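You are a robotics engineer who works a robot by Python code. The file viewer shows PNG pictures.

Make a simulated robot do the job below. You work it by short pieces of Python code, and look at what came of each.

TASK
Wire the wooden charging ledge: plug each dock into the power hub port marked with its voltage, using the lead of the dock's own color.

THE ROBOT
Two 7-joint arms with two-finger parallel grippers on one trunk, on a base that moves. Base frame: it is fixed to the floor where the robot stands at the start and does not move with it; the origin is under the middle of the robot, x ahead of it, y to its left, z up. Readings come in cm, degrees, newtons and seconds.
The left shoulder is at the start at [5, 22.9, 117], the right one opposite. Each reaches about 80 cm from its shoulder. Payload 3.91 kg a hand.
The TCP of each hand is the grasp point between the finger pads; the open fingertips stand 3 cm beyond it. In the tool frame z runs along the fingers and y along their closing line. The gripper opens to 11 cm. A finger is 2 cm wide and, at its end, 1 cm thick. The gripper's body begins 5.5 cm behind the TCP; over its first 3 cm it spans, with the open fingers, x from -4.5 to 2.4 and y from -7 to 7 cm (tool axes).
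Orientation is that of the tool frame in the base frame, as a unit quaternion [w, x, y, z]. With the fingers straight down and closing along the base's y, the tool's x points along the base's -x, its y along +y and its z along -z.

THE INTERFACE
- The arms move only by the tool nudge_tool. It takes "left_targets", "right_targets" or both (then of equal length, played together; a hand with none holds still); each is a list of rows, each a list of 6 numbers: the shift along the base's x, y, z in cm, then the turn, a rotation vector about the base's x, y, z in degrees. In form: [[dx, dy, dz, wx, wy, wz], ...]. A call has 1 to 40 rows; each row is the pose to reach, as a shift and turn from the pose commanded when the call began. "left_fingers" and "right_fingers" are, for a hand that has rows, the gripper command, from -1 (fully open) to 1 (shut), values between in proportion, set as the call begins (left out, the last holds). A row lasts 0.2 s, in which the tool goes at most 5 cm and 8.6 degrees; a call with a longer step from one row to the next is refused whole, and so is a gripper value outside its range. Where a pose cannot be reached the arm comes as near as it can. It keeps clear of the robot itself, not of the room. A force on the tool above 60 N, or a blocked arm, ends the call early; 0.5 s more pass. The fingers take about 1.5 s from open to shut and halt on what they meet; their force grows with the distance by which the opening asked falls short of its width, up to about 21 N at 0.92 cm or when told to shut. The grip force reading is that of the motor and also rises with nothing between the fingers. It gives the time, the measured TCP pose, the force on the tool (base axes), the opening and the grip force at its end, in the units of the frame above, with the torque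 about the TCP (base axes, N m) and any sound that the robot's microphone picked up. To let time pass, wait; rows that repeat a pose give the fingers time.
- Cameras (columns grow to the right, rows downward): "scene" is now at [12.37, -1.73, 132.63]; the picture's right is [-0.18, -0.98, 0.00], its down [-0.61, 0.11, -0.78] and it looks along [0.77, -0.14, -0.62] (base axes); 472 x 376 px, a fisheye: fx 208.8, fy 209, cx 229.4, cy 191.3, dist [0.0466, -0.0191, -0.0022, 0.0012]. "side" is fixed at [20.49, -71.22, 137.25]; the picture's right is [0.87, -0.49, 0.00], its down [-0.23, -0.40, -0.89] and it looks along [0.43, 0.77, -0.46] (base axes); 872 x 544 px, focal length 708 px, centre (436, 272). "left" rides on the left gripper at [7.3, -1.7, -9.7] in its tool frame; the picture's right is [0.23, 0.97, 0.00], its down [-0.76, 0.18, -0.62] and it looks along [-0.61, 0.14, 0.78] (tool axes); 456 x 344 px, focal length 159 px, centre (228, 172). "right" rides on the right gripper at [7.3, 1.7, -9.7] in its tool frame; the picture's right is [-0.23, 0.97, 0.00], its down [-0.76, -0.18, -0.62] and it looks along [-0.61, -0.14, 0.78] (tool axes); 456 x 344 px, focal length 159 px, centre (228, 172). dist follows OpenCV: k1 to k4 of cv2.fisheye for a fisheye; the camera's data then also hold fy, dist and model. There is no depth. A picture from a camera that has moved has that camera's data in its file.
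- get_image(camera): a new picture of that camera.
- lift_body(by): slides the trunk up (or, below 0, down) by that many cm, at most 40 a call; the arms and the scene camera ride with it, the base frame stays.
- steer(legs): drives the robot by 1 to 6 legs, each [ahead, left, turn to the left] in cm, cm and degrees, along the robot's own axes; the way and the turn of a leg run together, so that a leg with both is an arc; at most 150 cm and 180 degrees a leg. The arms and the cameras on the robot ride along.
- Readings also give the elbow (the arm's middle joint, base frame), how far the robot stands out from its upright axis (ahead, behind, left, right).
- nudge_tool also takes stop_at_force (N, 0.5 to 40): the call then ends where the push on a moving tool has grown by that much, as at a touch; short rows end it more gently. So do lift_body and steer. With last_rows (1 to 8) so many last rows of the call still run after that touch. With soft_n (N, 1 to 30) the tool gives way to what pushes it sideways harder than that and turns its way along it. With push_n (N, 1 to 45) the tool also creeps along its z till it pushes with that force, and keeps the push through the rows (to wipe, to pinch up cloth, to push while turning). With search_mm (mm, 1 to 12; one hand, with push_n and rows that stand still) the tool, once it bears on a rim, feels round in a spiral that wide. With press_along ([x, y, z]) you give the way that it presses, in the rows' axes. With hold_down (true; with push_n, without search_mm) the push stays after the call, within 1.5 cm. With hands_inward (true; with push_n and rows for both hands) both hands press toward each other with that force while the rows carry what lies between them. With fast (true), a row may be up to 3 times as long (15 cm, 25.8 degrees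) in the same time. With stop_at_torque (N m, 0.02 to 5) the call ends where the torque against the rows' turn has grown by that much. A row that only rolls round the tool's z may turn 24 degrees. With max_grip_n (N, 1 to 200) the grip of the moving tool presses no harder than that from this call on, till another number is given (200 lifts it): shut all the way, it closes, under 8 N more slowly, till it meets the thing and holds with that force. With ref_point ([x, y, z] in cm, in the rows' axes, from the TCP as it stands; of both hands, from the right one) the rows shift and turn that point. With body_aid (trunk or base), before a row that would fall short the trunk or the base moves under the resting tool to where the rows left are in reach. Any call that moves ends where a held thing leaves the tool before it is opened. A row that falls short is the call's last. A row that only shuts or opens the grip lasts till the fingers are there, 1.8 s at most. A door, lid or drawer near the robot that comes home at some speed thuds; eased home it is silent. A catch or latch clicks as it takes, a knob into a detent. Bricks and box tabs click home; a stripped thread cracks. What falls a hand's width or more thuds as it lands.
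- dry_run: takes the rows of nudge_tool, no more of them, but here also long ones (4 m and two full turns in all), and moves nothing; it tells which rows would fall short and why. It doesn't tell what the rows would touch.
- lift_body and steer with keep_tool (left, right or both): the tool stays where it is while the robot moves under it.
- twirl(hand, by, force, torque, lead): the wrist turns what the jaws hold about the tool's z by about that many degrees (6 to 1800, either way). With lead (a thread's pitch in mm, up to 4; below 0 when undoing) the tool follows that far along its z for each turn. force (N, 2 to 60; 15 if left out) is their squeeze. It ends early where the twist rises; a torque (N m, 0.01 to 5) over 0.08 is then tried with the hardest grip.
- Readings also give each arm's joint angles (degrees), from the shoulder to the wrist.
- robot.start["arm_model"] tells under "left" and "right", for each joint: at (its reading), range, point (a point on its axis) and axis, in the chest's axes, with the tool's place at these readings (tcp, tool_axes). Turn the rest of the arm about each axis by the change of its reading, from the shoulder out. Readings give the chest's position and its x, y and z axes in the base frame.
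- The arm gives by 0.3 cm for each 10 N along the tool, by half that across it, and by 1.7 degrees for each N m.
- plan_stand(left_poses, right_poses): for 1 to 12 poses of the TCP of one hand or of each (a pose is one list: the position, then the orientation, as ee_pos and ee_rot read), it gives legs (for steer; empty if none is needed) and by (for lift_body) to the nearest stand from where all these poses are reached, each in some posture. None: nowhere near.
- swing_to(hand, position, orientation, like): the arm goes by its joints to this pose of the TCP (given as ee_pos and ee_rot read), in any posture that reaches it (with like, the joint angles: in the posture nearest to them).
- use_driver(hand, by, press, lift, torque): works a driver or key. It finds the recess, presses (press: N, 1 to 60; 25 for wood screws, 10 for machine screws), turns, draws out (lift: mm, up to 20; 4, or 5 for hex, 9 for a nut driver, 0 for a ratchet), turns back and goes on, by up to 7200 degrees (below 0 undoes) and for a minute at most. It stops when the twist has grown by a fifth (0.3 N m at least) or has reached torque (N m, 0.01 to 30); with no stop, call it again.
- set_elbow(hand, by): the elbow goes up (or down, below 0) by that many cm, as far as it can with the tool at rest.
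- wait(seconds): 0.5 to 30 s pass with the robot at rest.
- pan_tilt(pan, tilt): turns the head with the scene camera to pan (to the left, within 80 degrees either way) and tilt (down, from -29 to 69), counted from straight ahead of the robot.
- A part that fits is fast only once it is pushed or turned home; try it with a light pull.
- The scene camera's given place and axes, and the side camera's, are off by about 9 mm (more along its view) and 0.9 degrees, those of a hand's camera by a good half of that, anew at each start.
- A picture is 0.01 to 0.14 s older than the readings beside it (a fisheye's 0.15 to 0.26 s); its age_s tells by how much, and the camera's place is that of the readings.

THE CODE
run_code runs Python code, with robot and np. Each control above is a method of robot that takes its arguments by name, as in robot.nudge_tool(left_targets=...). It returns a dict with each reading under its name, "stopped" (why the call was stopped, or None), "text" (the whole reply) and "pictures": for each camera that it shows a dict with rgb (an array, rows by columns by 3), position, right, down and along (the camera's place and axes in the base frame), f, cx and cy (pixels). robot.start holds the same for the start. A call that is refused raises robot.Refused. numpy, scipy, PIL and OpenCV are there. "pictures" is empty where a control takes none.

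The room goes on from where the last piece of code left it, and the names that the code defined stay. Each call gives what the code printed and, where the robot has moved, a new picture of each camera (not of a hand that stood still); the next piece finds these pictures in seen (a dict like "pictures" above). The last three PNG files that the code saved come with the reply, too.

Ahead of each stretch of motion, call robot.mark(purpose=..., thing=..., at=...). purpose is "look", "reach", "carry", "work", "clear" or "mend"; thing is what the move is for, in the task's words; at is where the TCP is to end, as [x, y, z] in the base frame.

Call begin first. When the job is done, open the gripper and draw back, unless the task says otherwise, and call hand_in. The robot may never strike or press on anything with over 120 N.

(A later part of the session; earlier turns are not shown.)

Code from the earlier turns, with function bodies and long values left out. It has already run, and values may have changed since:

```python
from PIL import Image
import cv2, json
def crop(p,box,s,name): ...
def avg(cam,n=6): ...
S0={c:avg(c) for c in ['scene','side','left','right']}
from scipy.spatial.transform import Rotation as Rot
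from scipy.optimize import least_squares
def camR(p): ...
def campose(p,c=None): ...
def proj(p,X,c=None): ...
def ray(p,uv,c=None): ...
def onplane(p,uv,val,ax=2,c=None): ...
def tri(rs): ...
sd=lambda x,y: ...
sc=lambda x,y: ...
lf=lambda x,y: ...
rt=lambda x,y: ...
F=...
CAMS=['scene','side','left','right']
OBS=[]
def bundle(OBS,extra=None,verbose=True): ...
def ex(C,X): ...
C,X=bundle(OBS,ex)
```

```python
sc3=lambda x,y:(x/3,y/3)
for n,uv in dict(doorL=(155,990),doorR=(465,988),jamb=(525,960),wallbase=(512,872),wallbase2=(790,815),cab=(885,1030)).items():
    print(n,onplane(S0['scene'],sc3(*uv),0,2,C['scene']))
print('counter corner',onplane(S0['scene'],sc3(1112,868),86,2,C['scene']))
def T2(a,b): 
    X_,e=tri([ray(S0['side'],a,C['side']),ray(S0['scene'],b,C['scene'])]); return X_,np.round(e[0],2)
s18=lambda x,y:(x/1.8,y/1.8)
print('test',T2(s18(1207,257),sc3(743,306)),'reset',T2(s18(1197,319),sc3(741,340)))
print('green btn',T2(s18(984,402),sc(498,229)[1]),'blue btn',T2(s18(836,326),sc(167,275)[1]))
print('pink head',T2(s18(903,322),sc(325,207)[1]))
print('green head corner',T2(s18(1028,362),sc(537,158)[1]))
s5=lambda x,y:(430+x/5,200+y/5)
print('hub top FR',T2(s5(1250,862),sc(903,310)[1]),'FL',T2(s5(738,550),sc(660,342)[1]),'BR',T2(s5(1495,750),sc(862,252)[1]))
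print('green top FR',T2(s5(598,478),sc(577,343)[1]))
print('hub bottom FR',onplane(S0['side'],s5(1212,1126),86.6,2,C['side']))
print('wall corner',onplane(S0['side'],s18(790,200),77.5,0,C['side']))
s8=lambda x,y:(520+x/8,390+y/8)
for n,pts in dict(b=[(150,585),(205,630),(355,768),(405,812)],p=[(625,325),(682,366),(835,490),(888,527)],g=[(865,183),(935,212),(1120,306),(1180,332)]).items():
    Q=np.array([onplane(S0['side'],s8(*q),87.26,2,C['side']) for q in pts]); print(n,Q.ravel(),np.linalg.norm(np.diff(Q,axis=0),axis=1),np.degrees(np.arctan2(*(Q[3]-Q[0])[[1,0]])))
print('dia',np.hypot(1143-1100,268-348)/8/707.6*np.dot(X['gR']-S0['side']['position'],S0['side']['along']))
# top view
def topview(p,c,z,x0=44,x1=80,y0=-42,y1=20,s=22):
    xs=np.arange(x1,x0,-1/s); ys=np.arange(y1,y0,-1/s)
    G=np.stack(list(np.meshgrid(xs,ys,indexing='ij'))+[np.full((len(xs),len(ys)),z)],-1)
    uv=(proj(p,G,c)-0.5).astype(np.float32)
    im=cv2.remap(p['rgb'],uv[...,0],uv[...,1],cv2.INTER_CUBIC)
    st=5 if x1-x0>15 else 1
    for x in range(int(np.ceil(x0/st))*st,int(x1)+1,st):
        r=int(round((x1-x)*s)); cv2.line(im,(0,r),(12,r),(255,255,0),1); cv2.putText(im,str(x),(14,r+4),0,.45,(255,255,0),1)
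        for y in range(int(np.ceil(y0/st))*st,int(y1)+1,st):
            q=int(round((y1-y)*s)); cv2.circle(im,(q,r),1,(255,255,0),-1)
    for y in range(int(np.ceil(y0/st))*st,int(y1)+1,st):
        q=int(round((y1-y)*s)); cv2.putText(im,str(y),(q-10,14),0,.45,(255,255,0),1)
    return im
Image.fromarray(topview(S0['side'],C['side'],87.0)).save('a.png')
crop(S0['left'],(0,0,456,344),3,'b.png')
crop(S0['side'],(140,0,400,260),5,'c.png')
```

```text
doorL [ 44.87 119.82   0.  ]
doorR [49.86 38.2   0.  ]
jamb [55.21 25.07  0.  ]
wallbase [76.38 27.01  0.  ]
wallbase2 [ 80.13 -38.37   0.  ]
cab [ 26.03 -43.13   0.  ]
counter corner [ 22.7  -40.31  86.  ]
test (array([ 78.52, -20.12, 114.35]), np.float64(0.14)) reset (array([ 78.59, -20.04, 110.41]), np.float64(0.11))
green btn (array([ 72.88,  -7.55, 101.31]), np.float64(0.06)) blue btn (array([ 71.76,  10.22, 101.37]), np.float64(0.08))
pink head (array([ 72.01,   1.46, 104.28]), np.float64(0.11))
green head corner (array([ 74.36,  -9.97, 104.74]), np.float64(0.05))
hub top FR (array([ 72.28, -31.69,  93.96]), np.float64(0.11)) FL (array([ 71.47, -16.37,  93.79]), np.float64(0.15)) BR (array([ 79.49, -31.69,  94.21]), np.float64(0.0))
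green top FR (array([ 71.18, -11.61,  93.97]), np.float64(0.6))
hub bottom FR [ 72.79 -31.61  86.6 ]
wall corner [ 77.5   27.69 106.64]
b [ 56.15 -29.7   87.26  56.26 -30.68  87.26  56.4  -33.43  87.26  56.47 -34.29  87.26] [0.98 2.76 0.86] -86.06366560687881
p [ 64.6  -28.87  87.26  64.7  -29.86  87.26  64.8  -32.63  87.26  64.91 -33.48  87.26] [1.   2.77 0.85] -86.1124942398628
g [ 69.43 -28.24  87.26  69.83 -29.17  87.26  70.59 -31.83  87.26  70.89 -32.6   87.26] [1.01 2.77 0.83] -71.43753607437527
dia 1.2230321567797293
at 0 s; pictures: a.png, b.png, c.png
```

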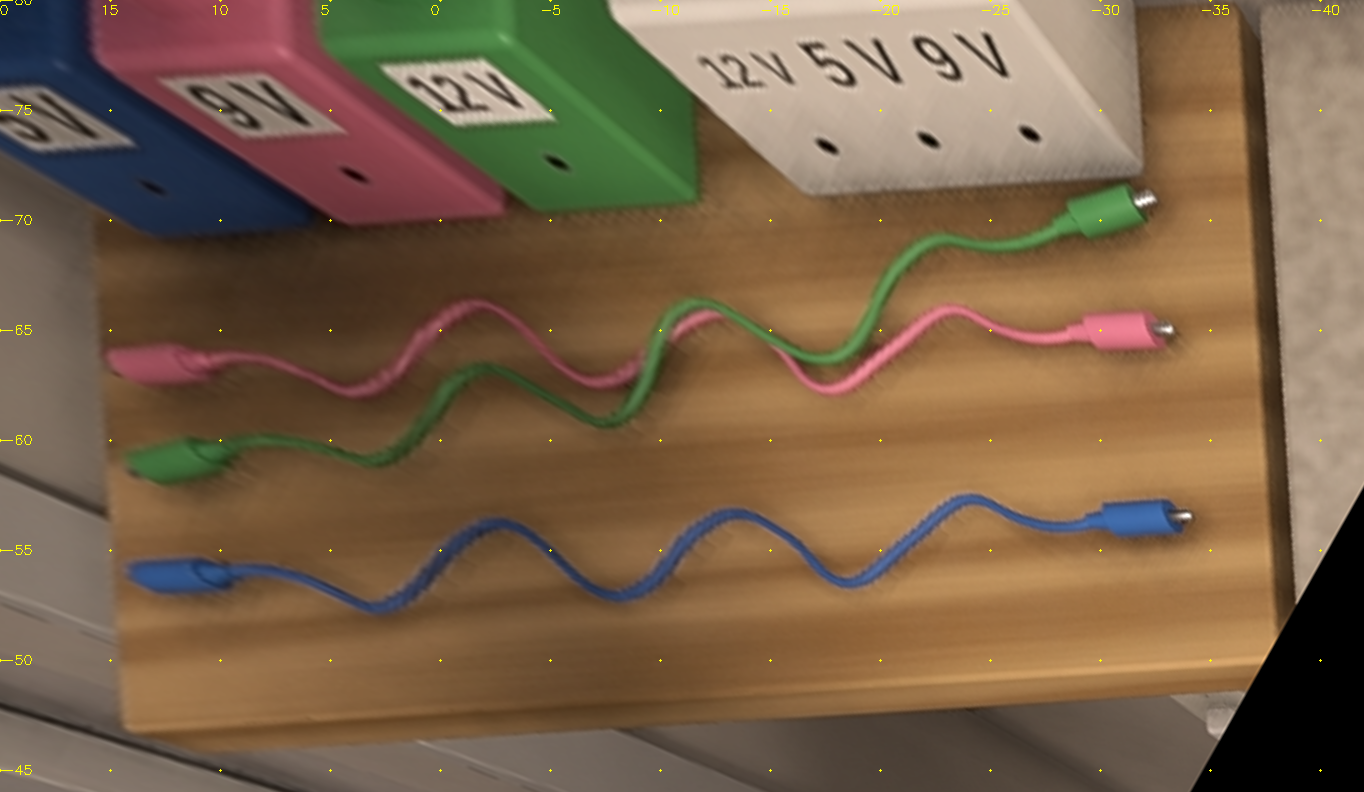

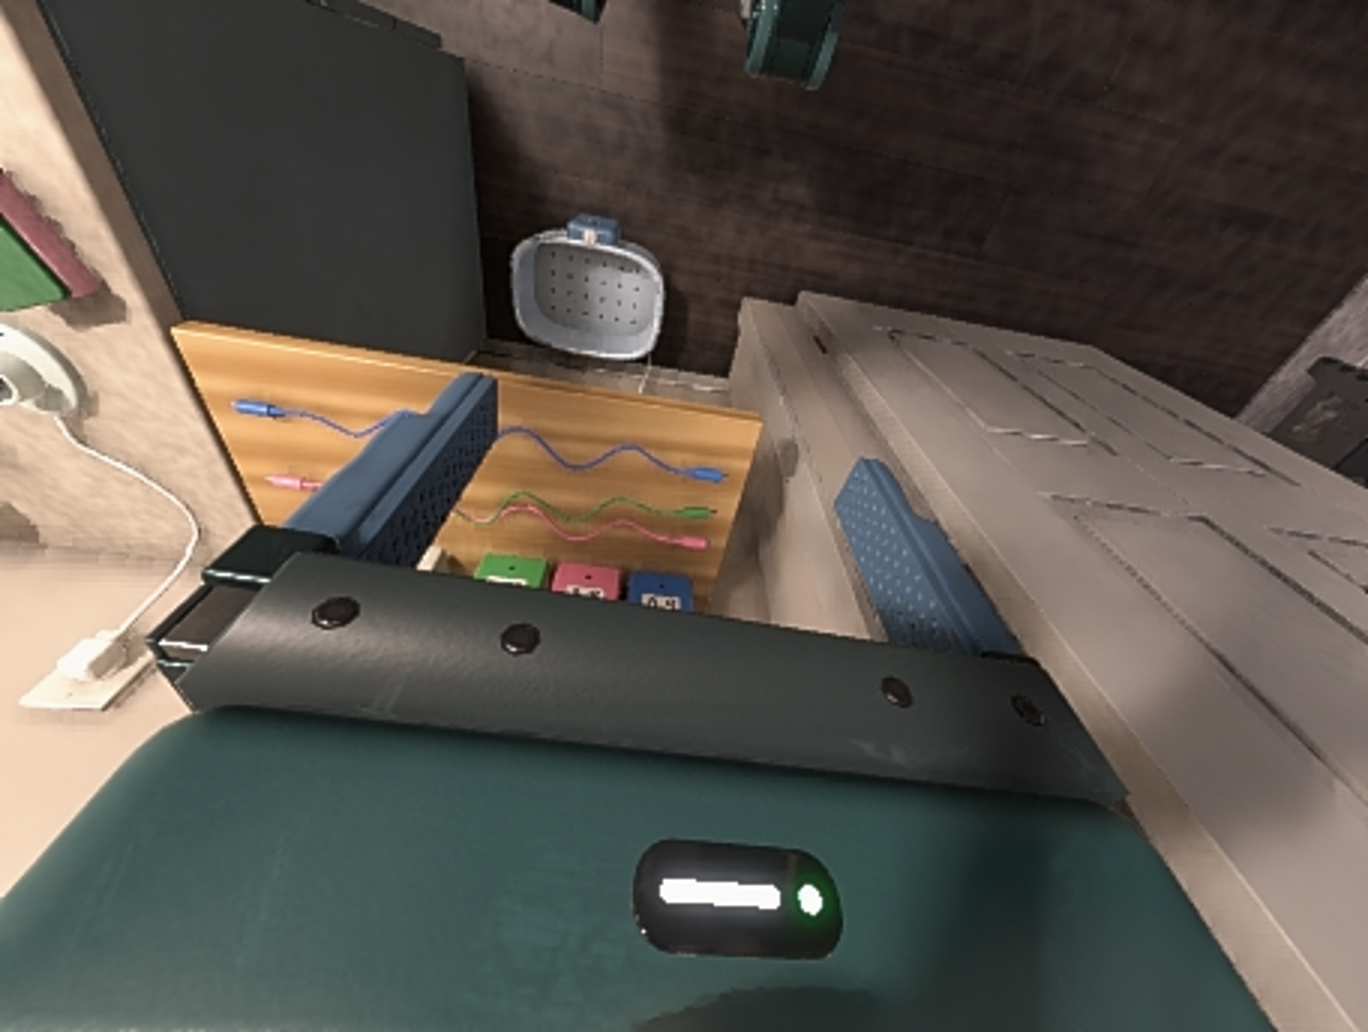

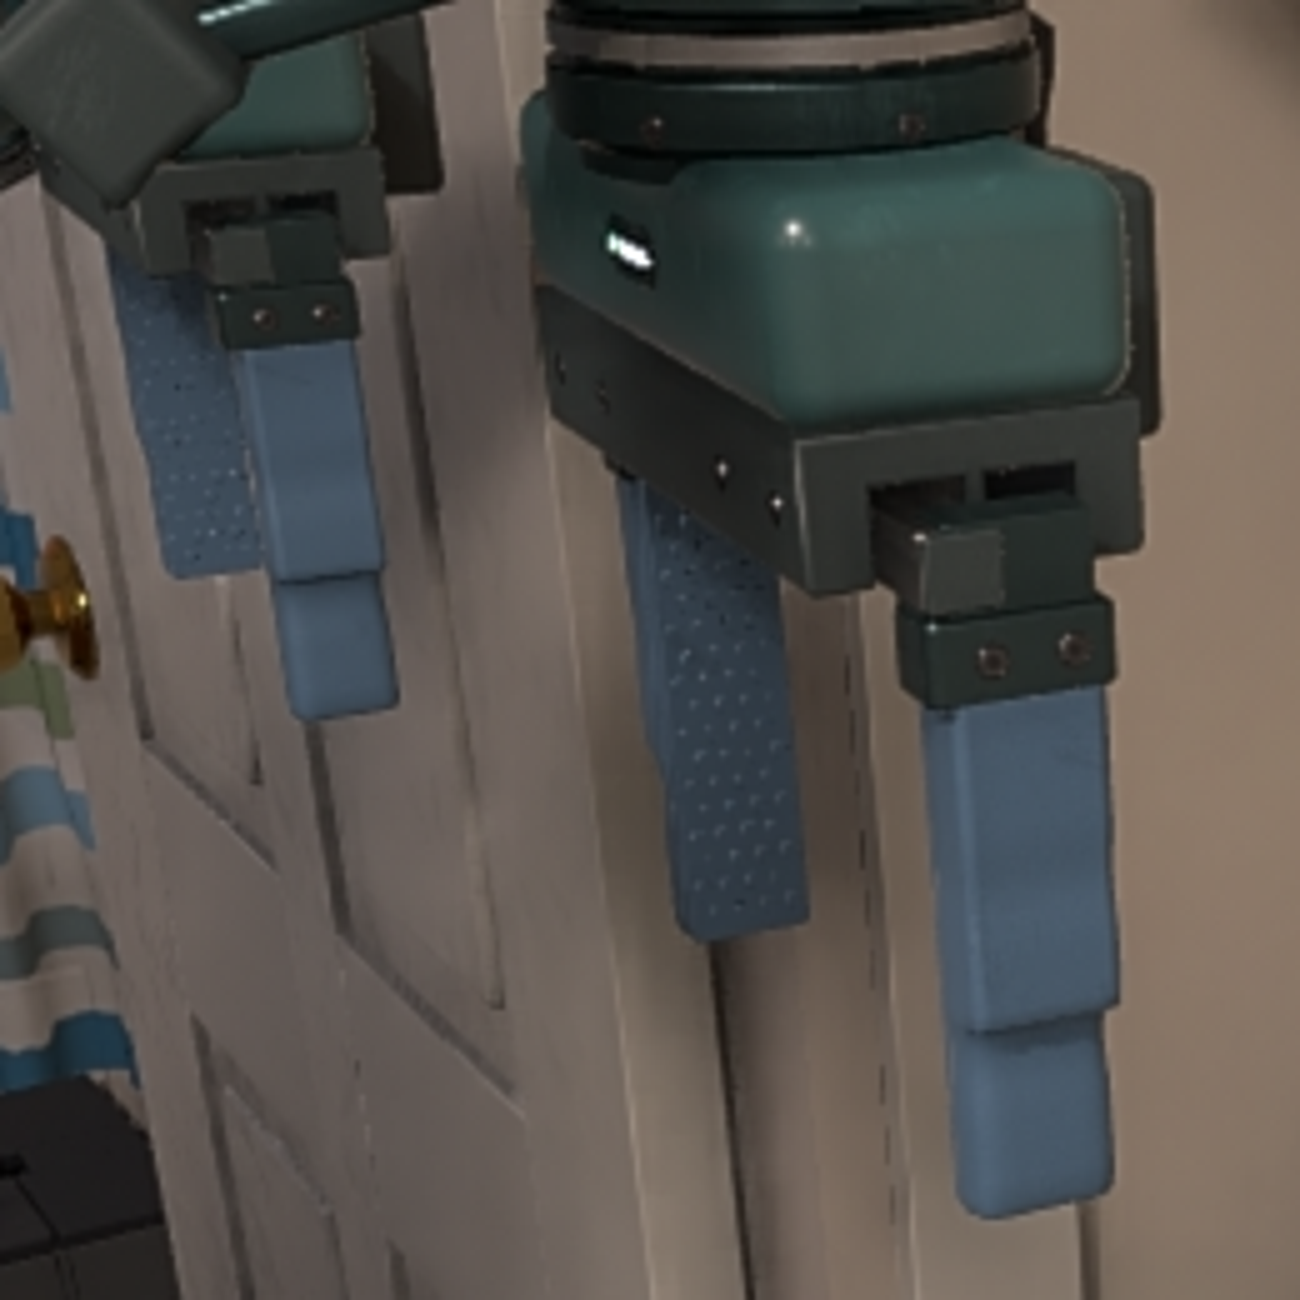

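```python
from scipy.spatial.transform import Slerp
ST=dict(robot.start)
def q2R(q): return Rot.from_quat([q[1],q[2],q[3],q[0]])
def R2q(R): q=R.as_quat(); return [q[3],q[0],q[1],q[2]]
RD=Rot.from_matrix(np.diag([-1.,1,-1]))
def ori(yaw,tilt,roll=0): # plug axis at azimuth yaw; fingers lean toward the pin by tilt; roll about plug axis
    return Rot.from_euler('z',yaw,degrees=True)*Rot.from_euler('x',roll,degrees=True)*Rot.from_euler('y',-tilt,degrees=True)*RD
CMD={h:(np.array(ST[h+'_ee_pos']),q2R(ST[h+'_ee_rot'])) for h in('left','right')}
def mkrows(h,way,step=4.,ang=7.5,start=None):
    p0,R0=start or CMD[h]; rows=[]; p,R=p0,R0
    for w in way:
        q,Q=np.array(w[0],float),w[1]; st=w[2] if len(w)>2 else step
        n=max(1,int(np.ceil(max(np.linalg.norm(q-p)/st,np.degrees((Q*R.inv()).magnitude())/ang))))
        rv=(Q*R.inv()).as_rotvec()
        for i in range(1,n+1):
            Ri=Rot.from_rotvec(rv*i/n)*R
            rows.append([float(v) for v in np.r_[p+(q-p)*i/n-p0,np.degrees((Ri*R0.inv()).as_rotvec())]])
        p,R=q,Q
    return rows
def dry(h,way):
    r=robot.dry_run(**{h+'_targets':mkrows(h,way,15,25)}); print(r['text']); return r
G=np.array([0,0,2.6])
def tcp(pt,R): return np.array(pt,float)-R.apply(G)
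def W(pt,R,*a): return (tcp(pt,R),R)+a
for pk,yw,dk in[('gL',103,'dG'),('pL',90,'dP'),('bL',90,'dB')]:
    R1=ori(yw,20);R2=ori(3.3,20)
    r=dry('left',[W(X[pk]+[0,0,8],R1),W(X[pk],R1),W(X[pk]+[0,0,4],R1),W(X[dk]+[-5,0,0],R2),W(X[dk]+[-1.4,0,0],R2)])
for pk,yw,dk in[('gR',-80,'h12'),('pR',-87,'h9'),('bR',-87,'h5')]:
    R1=ori(yw,20);R2=ori(3.3,20)
    r=dry('right',[W(X[pk]+[0,0,8],R1),W(X[pk],R1),W(X[pk]+[0,0,4],R1),W(X[dk]+[-5,0,0],R2),W(X[dk]+[-1.4,0,0],R2)])
print(r.keys())
```

```text
left hand would fall short: row 11, 12 (row 11: joint 2 at its end (1 is at the shoulder); short by 2.3 cm and 11.0 degrees; no clear posture reaches the last pose from here; it does with the base 10.0 cm ahead and 0.0 to the left; with body_aid the robot looks for a place from which the rows are in reach)
left hand would fall short: row 5 (row 5: the arm is stretched; short by 2.0 cm and 0.0 degrees; another posture of the arm reaches the last pose; with body_aid the robot looks for a place from which the rows are in reach)
every row is in reach
right hand would fall short: row 3, 4, 5, 6, 7, 8, 9, 10, 11 (row 3: joint 1, 2 at its end (1 is at the shoulder); short by 4.5 cm and 9.0 degrees; another posture of the arm reaches the last pose; with body_aid the robot looks for a place from which the rows are in reach)
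right hand would fall short: row 3, 4, 5, 6, 7, 8, 9, 10, 11 (row 3: joint 1, 2 at its end (1 is at the shoulder); short by 0.7 cm and 2.0 degrees; another posture of the arm reaches the last pose; with body_aid the robot looks for a place from which the rows are in reach)
right hand would fall short: row 4, 5, 6, 7, 8, 9, 10, 11 (row 4: joint 1, 2 at its end (1 is at the shoulder); short by 1.2 cm and 3.0 degrees; another posture of the arm reaches the last pose; with body_aid the robot looks for a place from which the rows are in reach)
dict_keys(['stopped', 'text', 'right hand would fall short', 'pictures'])
at 0 s; pictures: scene, side
```

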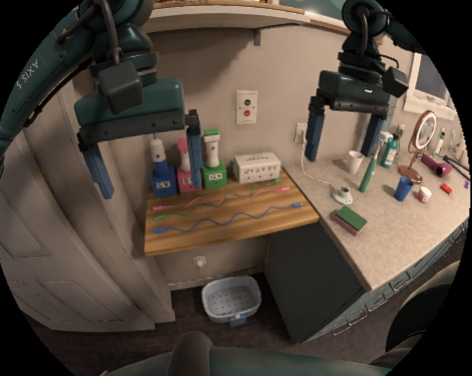

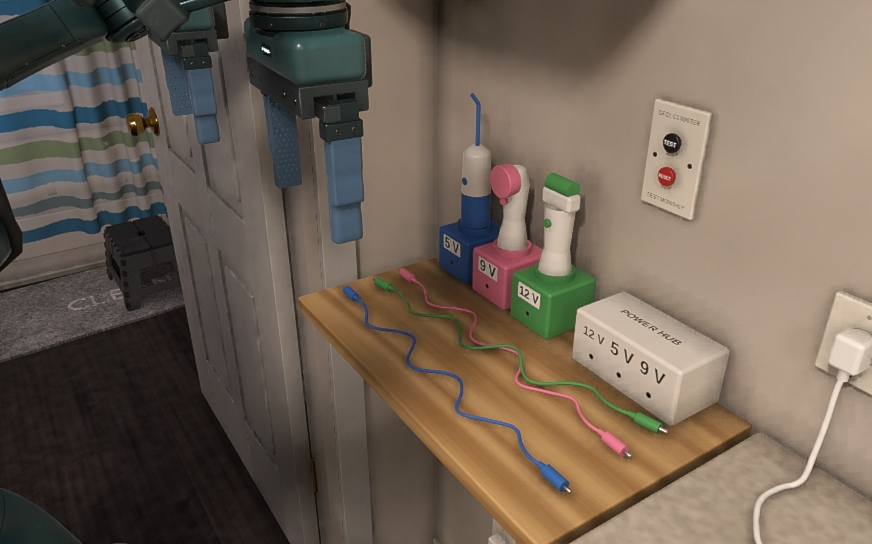

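```python
AM=robot.start['arm_model']
def rotm(a,t):
    K=np.array([[0,-a[2],a[1]],[a[2],0,-a[0]],[-a[1],a[0],0]]); return np.eye(3)+np.sin(t)*K+(1-np.cos(t))*K@K
AMA={h:(np.array(AM[h]['at']),np.array(AM[h]['point']),np.array(AM[h]['axis'])/np.linalg.norm(AM[h]['axis'],axis=1)[:,None],np.array(AM[h]['range'])) for h in AM}
def fk(h,q):
    at,pt,axs,rg=AMA[h]; R=np.eye(3); t=np.zeros(3); Ps=[];As=[]
    for i in range(7):
        Ps.append(R@pt[i]+t); As.append(R@axs[i])
        Ri=rotm(axs[i],np.radians(q[i]-at[i])); t=t+R@(pt[i]-Ri@pt[i]); R=R@Ri
    return R@np.array(AM[h]['tcp'])+t,R@np.array(AM[h]['tool_axes']).T,np.array(Ps),np.array(As)
def ik(h,p,R,q0,n=40):
    q=np.array(q0,float); rg=AMA[h][3]; Rm=R.as_matrix()
    for _ in range(n):
        x,M,Ps,As=fk(h,q); e=np.r_[(p-x)/30,Rot.from_matrix(Rm@M.T).as_rotvec()]
        if np.linalg.norm(e)<1e-3: return q,True
        J=np.r_[np.cross(As,x-Ps).T/30,As.T]
        d=J.T@np.linalg.solve(J@J.T+1e-3*np.eye(6),e); d*=min(1,.5/np.abs(d).max())
        q=np.clip(q+np.degrees(d),rg[:,0],rg[:,1])
    return q,False
def margin(h,q): rg=AMA[h][3]; return np.minimum(q-rg[:,0],rg[:,1]-q).min()
rng=np.random.default_rng(0)
def sols(h,w,chest,n=25):
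    rg=AMA[h][3]; out=[]
    for _ in range(n):
        q,ok=ik(h,w[0]-chest,w[1],rng.uniform(rg[:,0]*.7,rg[:,1]*.7))
        if ok: out.append((margin(h,q),q,fk(h,q)[2][3]+chest))
    return sorted(out,key=lambda a:-a[0])
import time; t0=time.time()
for chest in ([8,-4,117],):
    chest=np.array(chest,float); print(chest)
    for h,L in dict(left=[('gL',103),('pL',90),('bL',90),('dG',3),('dP',3),('dB',3)],right=[('gR',-80),('pR',-87),('bR',-87),('h12',3),('h9',3)]).items():
        for k,yw in L:
            s=sols(h,W(X[k]-[1.4*(yw==3),0,0],ori(yw,20)),chest)
            print(h,k,len(s))
            for a in s[:2]+s[len(s)//2:len(s)//2+1]: print('    ',round(a[0]),a[1].round(),a[2].round())
print(time.time()-t0)
lp=[[float(v) for v in list(W(X[k]-[1.4*(yw==3),0,0],ori(yw,20))[0])+R2q(ori(yw,20))] for k,yw in [('gL',103),('pL',90),('bL',90),('dG',3),('dP',3),('dB',3)]]
rp=[[float(v) for v in list(W(X[k]-[1.4*(yw==3),0,0],ori(yw,20))[0])+R2q(ori(yw,20))] for k,yw in [('gR',-80),('pR',-87),('bR',-87),('h12',3),('h9',3)]]
print(robot.plan_stand(left_poses=lp,right_poses=rp)['text'])
for uv in [(785/3,85/3),(590/3,20/3)]: print('wheel',onplane(S0['left'],uv,8,2,C['left']))
```

```text
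[  8.  -4. 117.]
left gL 2
     12 [  95.   17. -116.   76.   94.  -86.  160.] [ 43.  26. 119.]
     0 [ 111.    3. -147.   76.  -57.   66.  -27.] [ 43.  20. 126.]
     0 [ 111.    3. -147.   76.  -57.   66.  -27.] [ 43.  20. 126.]
left pL 6
     19 [  82.   18.  -95.   68. -107.   96.  -39.] [ 43.  27. 113.]
     18 [  81.   18.  -92.   68. -109.   97.  -40.] [ 43.  27. 112.]
     9 [  71.   17.  -76.   68.   57. -106.  136.] [ 42.  26. 108.]
left bL 3
     18 [  84.   27. -100.   95. -103.   97.  -20.] [ 41.  31. 114.]
     12 [  84.   27. -100.   95.   77.  -97.  160.] [ 41.  31. 114.]
     12 [  84.   27. -100.   95.   77.  -97.  160.] [ 41.  31. 114.]
left dG 10
     20 [  79.   -3.  -87.   53. -118.   76. -119.] [ 43.  15. 111.]
     18 [  92.   -5. -113.   53.   87.  -63.   65.] [ 44.  14. 117.]
     13 [ 62. -10. -49.  53.  24. -90.  47.] [ 40.  12. 104.]
left dP 14
     37 [  82.   14.  -91.   70. -114.   74. -117.] [ 43.  25. 112.]
     37 [ 83.  14. -94.  70.  68. -73.  63.] [ 43.  24. 113.]
     17 [ 49.  -4. -30.  70.  10. -98.  33.] [38. 16. 98.]
left dB 16
     32 [  69.   27.  -71.   80. -126.   83. -128.] [ 40.  31. 107.]
     27 [ 63.  24. -61.  80.  47. -88.  48.] [ 39.  30. 104.]
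     13 [  41.   -8.   -8.   80.   -5. -102.   12.] [35. 15. 95.]
right gR 15
     34 [  90.   19. -113.   51.  -94.   80.  -66.] [ 43. -35. 116.]
     31 [  86.   21. -102.   51. -103.   84.  -67.] [ 43. -36. 114.]
     15 [  66.   17.  -54.   51. -146.  100.  -78.] [ 41. -34. 106.]
right pR 12
     12 [  67.   29.  -68.   70. -129.  103.  -59.] [ 39. -40. 107.]
     7 [  46.  -12.   13.   70.  -40. -108.   72.] [ 36. -21.  97.]
     1 [  45.   -2.   -4.   70.  -20. -114.   82.] [ 36. -26.  97.]
right bR 9
     24 [ 101.   39. -123.   96.  -96.   79.  -36.] [ 38. -45. 121.]
     13 [  71.   44.  -81.   96.   62. -102.  137.] [ 36. -47. 109.]
     1 [  32.  -18.   14.   96.  -47. -114.   60.] [ 30. -18.  93.]
right h12 12
     46 [ 82.  29. -92.  76.  70. -69.  47.] [ 41. -40. 113.]
     33 [  68.   27.  -68.   76. -125.   80. -139.] [ 40. -39. 107.]
     21 [ 52.  15. -36.  76.  31. -94.  27.] [ 38. -34. 100.]
right h9 18
     51 [ 85.  39. -96.  75.  76. -64.  37.] [ 38. -45. 114.]
     31 [ 59.  33. -51.  76.  50. -84.  27.] [ 37. -42. 104.]
     15 [  45.   -3.    8.   76.   -5. -100.  -10.] [ 36. -25.  96.]
1.5545947551727295
legs: [[15.0, 0.0, 0.0]]
by: -10.0
wheel [15.9  19.68  8.  ]
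wheel [ 15.66 -16.99   8.  ]
at 0 s; pictures: scene, side
```

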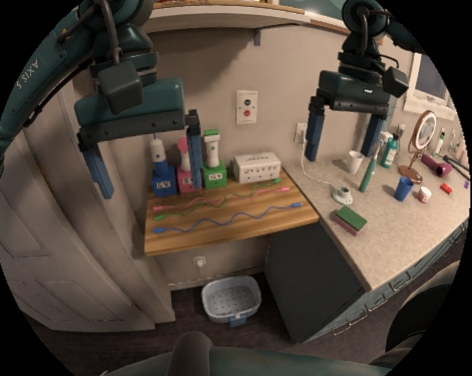

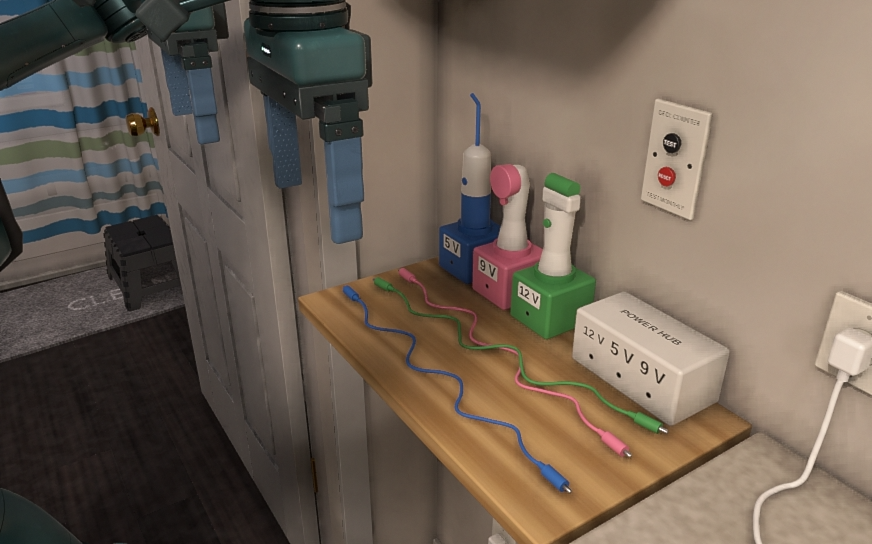

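```python
a=onplane(S0['scene'],sc3(700,82),79.3,0,C['scene']);print('shelf at wall',a)
print('shelf front',onplane(S0['scene'],sc3(700,38),a[2],2,C['scene']),onplane(S0['scene'],sc3(470,54),a[2],2,C['scene']),onplane(S0['scene'],sc3(925,72),a[2],2,C['scene']))
ims=[topview(S0[c],C[c],87.26,50,67,5,17,40) for c in ['left','right','side']]
Image.fromarray(np.hstack(ims)).save('a.png')
```

```text
shelf at wall [ 79.3  -15.42 138.36]
shelf front [ 50.34  -9.44 138.36] [ 51.84   3.06 138.36] [ 53.91 -25.36 138.36]
at 0 s; pictures: a.png
```

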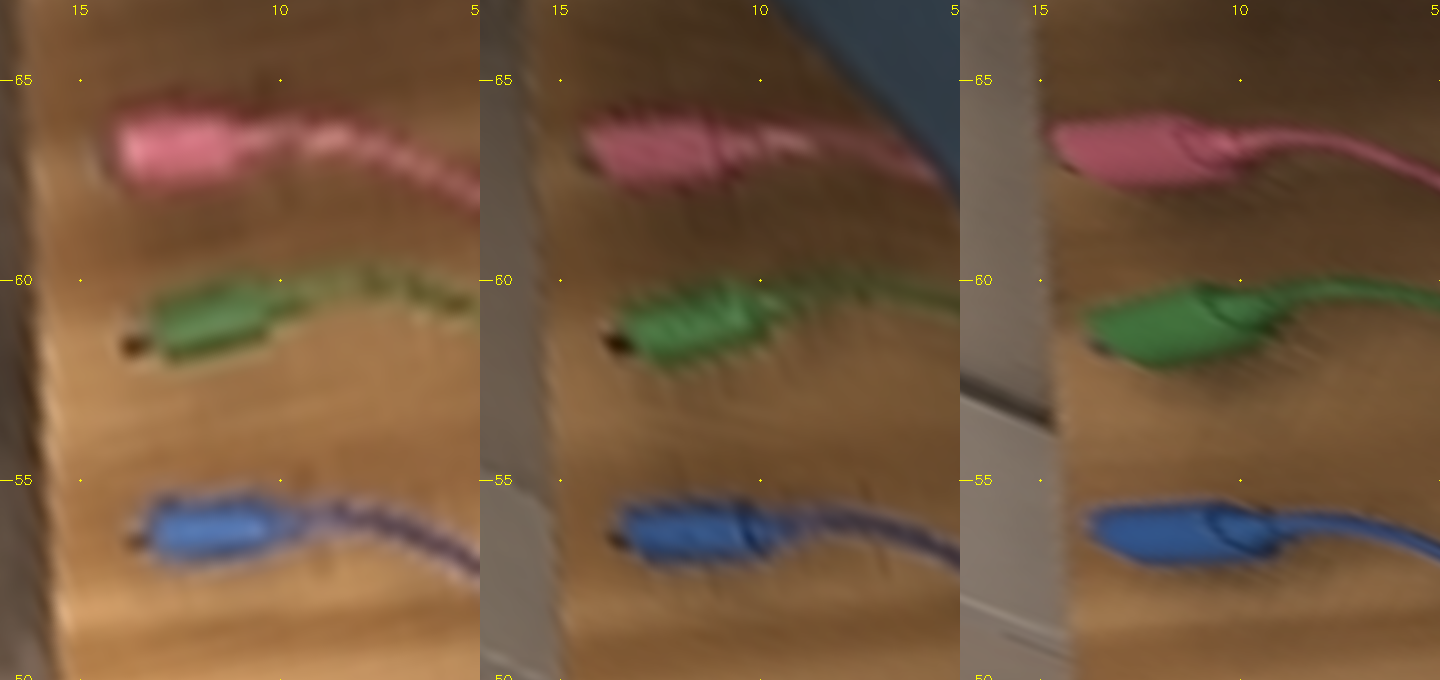

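```python
for sh in ([8,-4,0],[10,-4,0],[10,-5,-6]):
    sh=np.array(sh,float); way=[]
    for pk,yw,dk in[('gL',103,'dG'),('pL',92,'dP'),('bL',93,'dB')]:
        R1=ori(yw,20);R2=ori(3.3,20)
        way+=[W(X[pk]+[0,0,8]-sh,R1),W(X[pk]-sh,R1),W(X[pk]+[0,0,4]-sh,R1),W(X[dk]+[-5,0,0]-sh,R2),W(X[dk]+[-1.4,0,0]-sh,R2)]
    print(sh); r=dry('left',way)
```

```text
[ 8. -4.  0.]
every row is in reach
[10. -4.  0.]
every row is in reach
[10. -5. -6.]
every row is in reach
at 0 s; pictures: scene, side
```

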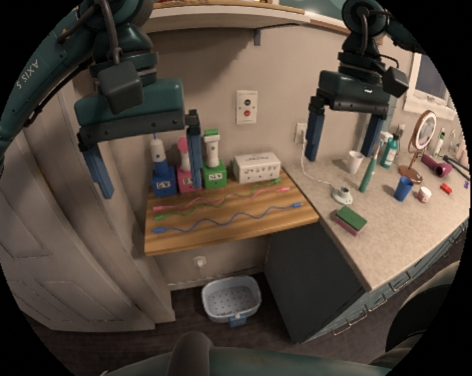

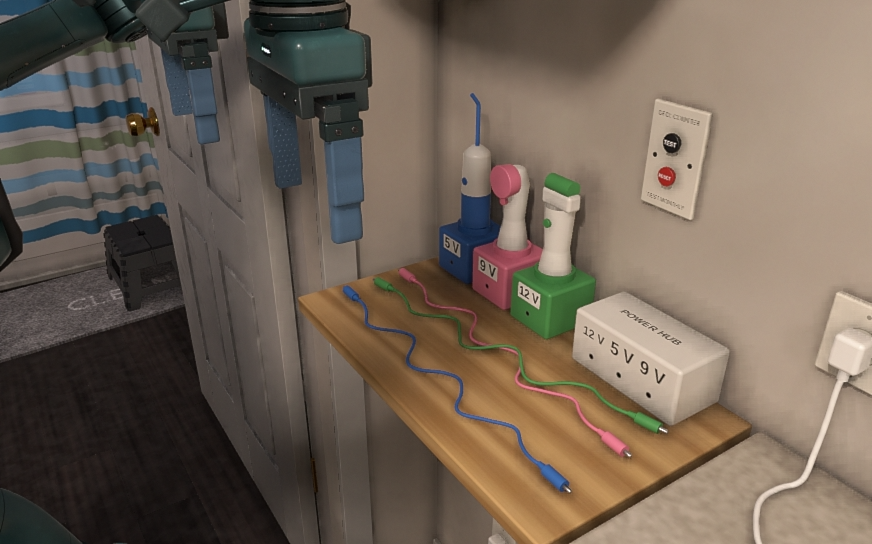

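```python
def show(r,h=None):
    global ST
    ST.update({k:v for k,v in r.items() if k!='pictures'})
    t=r['text']
    if h: 
        o='right_' if h=='left' else 'left_'
        t='\n'.join(l for l in t.split('\n') if not l.startswith(o) and not l.startswith(('chest axes','head pan','stands out','trunk travel')))
    print(t)
def meas(h): return np.array(ST[h+'_ee_pos']),q2R(ST[h+'_ee_rot'])
def sync(h): CMD[h]=meas(h)
def go(h,way,gap=None,step=4.,ang=7.5,**kw):
    rows=mkrows(h,way,step,ang); a={h+'_targets':rows}
    if gap is not None: a[h+'_fingers']=float(np.clip(1-gap/5.5,-1,1))
    r=robot.nudge_tool(**a,**kw); show(r,h)
    if r['stopped'] or 'push_n' in kw or 'soft_n' in kw: sync(h)
    else: CMD[h]=(np.array(way[-1][0],float),way[-1][1])
    p,R=meas(h); print('err',p-way[-1][0],np.degrees((R*way[-1][1].inv()).as_rotvec()))
    return r
def mark(p,t,at): robot.mark(purpose=p,thing=t,at=[round(float(v),1) for v in at])
SH={}
def snap(n,cams):
    SH[n]={c:avg(c,5) for c in cams}; SH[n]['pose']={h:meas(h) for h in('left','right')}; return SH[n]
mark('reach','green lead, plug for the dock',W(X['gL'],ori(103,20))[0])
r=go('left',[([47,13,100],ori(40,20))],gap=2.8,step=3.5)
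s=snap('a1',['left','side','scene'])
crop(s['left'],(0,0,456,344),3,'a.png')
```

```text
time_s: 1.9
left_ee_pos: [47.3, 12.85, 99.77]
left_ee_rot: [0.164, -0.337, 0.925, 0.06]
left_wrist_force: [-0.6, -0.3, -0.2]
left_wrist_torque: [0.01, 0.02, -0.01]
left_finger_gap: 2.77
left_finger_force: 0.1
left_joint angles: [99.8, 30.4, -100.3, 106.1, -101.4, 91.1, -64.5]
left_elbow: [32.44, 36.99, 121.31]
left joints allow a turn about the tool's z of: [100.0, -240.0]
robot x, y, heading: [0.22, -0.18, -0.1]
chest position: [-0.03, -0.06, 117.04]
err [ 0.3  -0.15 -0.23] [ 0.1  -0.07  0.04]
at 2 s; pictures: scene, left, side, a.png
```

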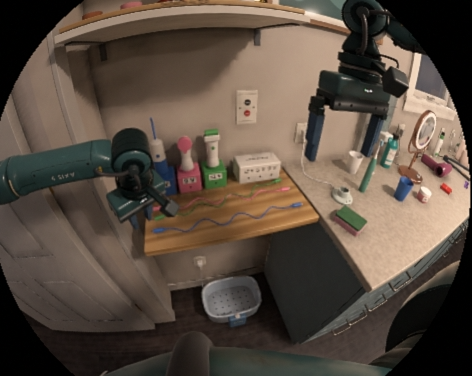

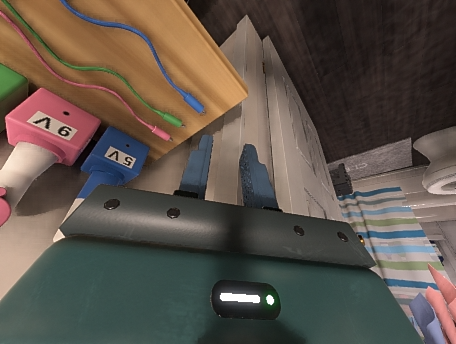

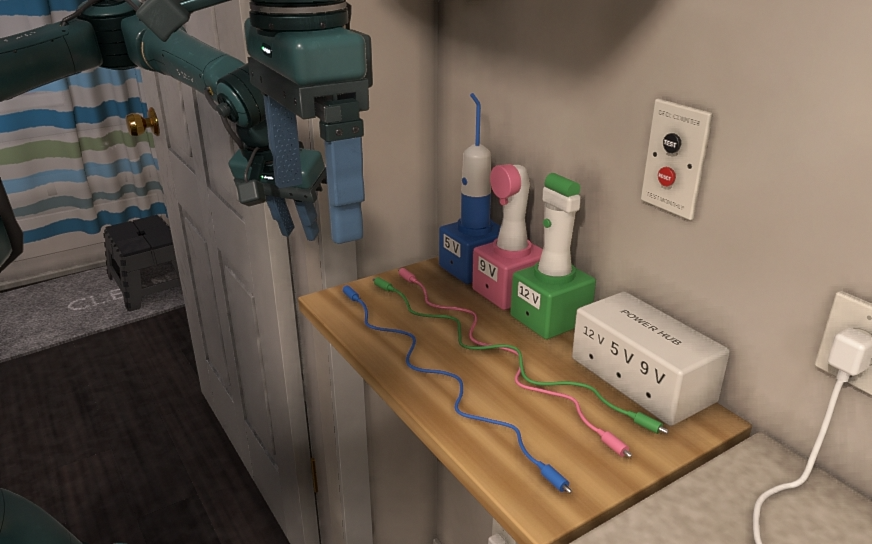

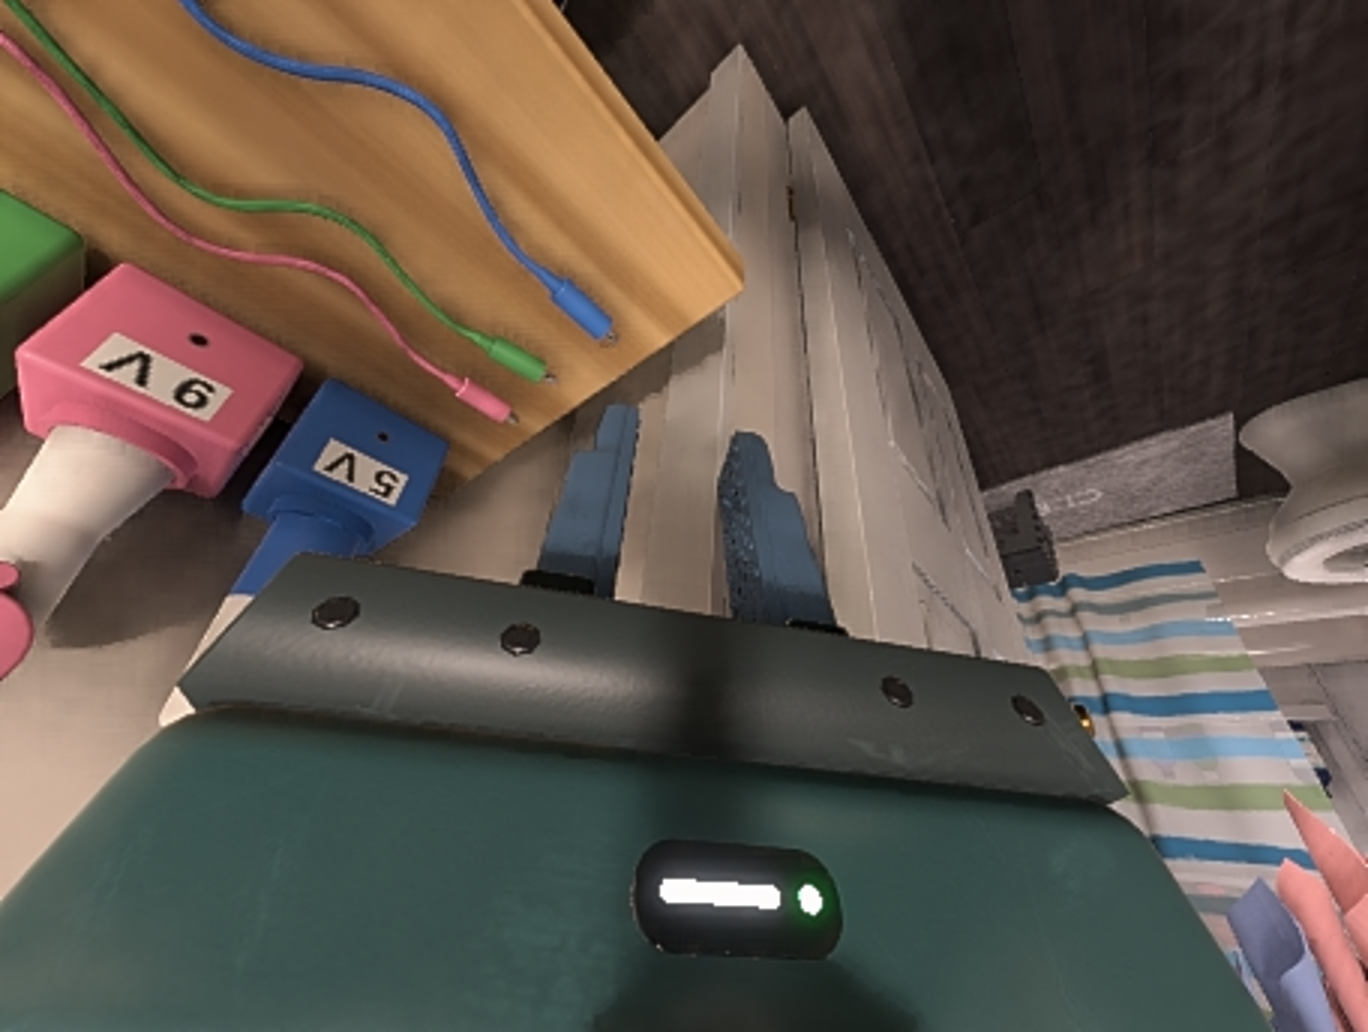

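```python
print(onplane(s['left'],(740/3,45/3),0,2,C['left']),onplane(s['left'],(803/3,108/3),0,2,C['left']),ST['stands out'])
d=onplane(s['left'],(803/3,108/3),0,2,C['left'])
assert np.hypot(d[0]-40.5,d[1]-32)>9
r=robot.steer(legs=[[8,-5,0]],keep_tool='right'); show(r); sync('left'); sync('right')
s=snap('a2',['left','side','scene'])
crop(s['left'],(0,0,456,344),3,'a.png')
```

```text
[55.72 25.38  0.  ] [51.16 38.85  0.  ] [51.1, 29.5, 43.0, 50.1]
time_s: 4.5
left_ee_pos: [55.2, 7.99, 99.82]
left_ee_rot: [0.163, -0.334, 0.926, 0.059]
left_wrist_force: [-0.2, -0.2, -1.2]
left_wrist_torque: [0.0, 0.01, -0.02]
left_finger_gap: 2.77
left_finger_force: 0.1
left_joint angles: [99.9, 30.5, -100.3, 106.2, -101.4, 91.1, -64.8]
left_elbow: [40.26, 31.87, 121.62]
right_ee_pos: [37.09, -24.29, 119.82]
right_ee_rot: [0.001, -0.001, 1.0, 0.001]
right_wrist_force: [-0.6, 1.0, -0.5]
right_wrist_torque: [0.0, -0.02, -0.01]
right_finger_gap: 11.0
right_finger_force: 0.1
right_joint angles: [-7.8, 138.7, 42.0, 122.8, -35.5, 83.1, -128.2]
right_elbow: [17.76, -47.21, 140.73]
trunk travel left (down, up): [-39.0, 11.3]
robot x, y, heading: [7.93, -4.79, 0.4]
stands out: [51.1, 29.5, 43.0, 49.5]
chest position: [7.9, -5.01, 116.99]
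chest axes: [[1.0, 0.0, 0.0003], [0.0, 1.0, -0.0001], [-0.0003, 0.0001, 1.0]]
head pan, tilt: [-10.4, 38.6]
at 4 s; pictures: scene, left, side, a.png
```

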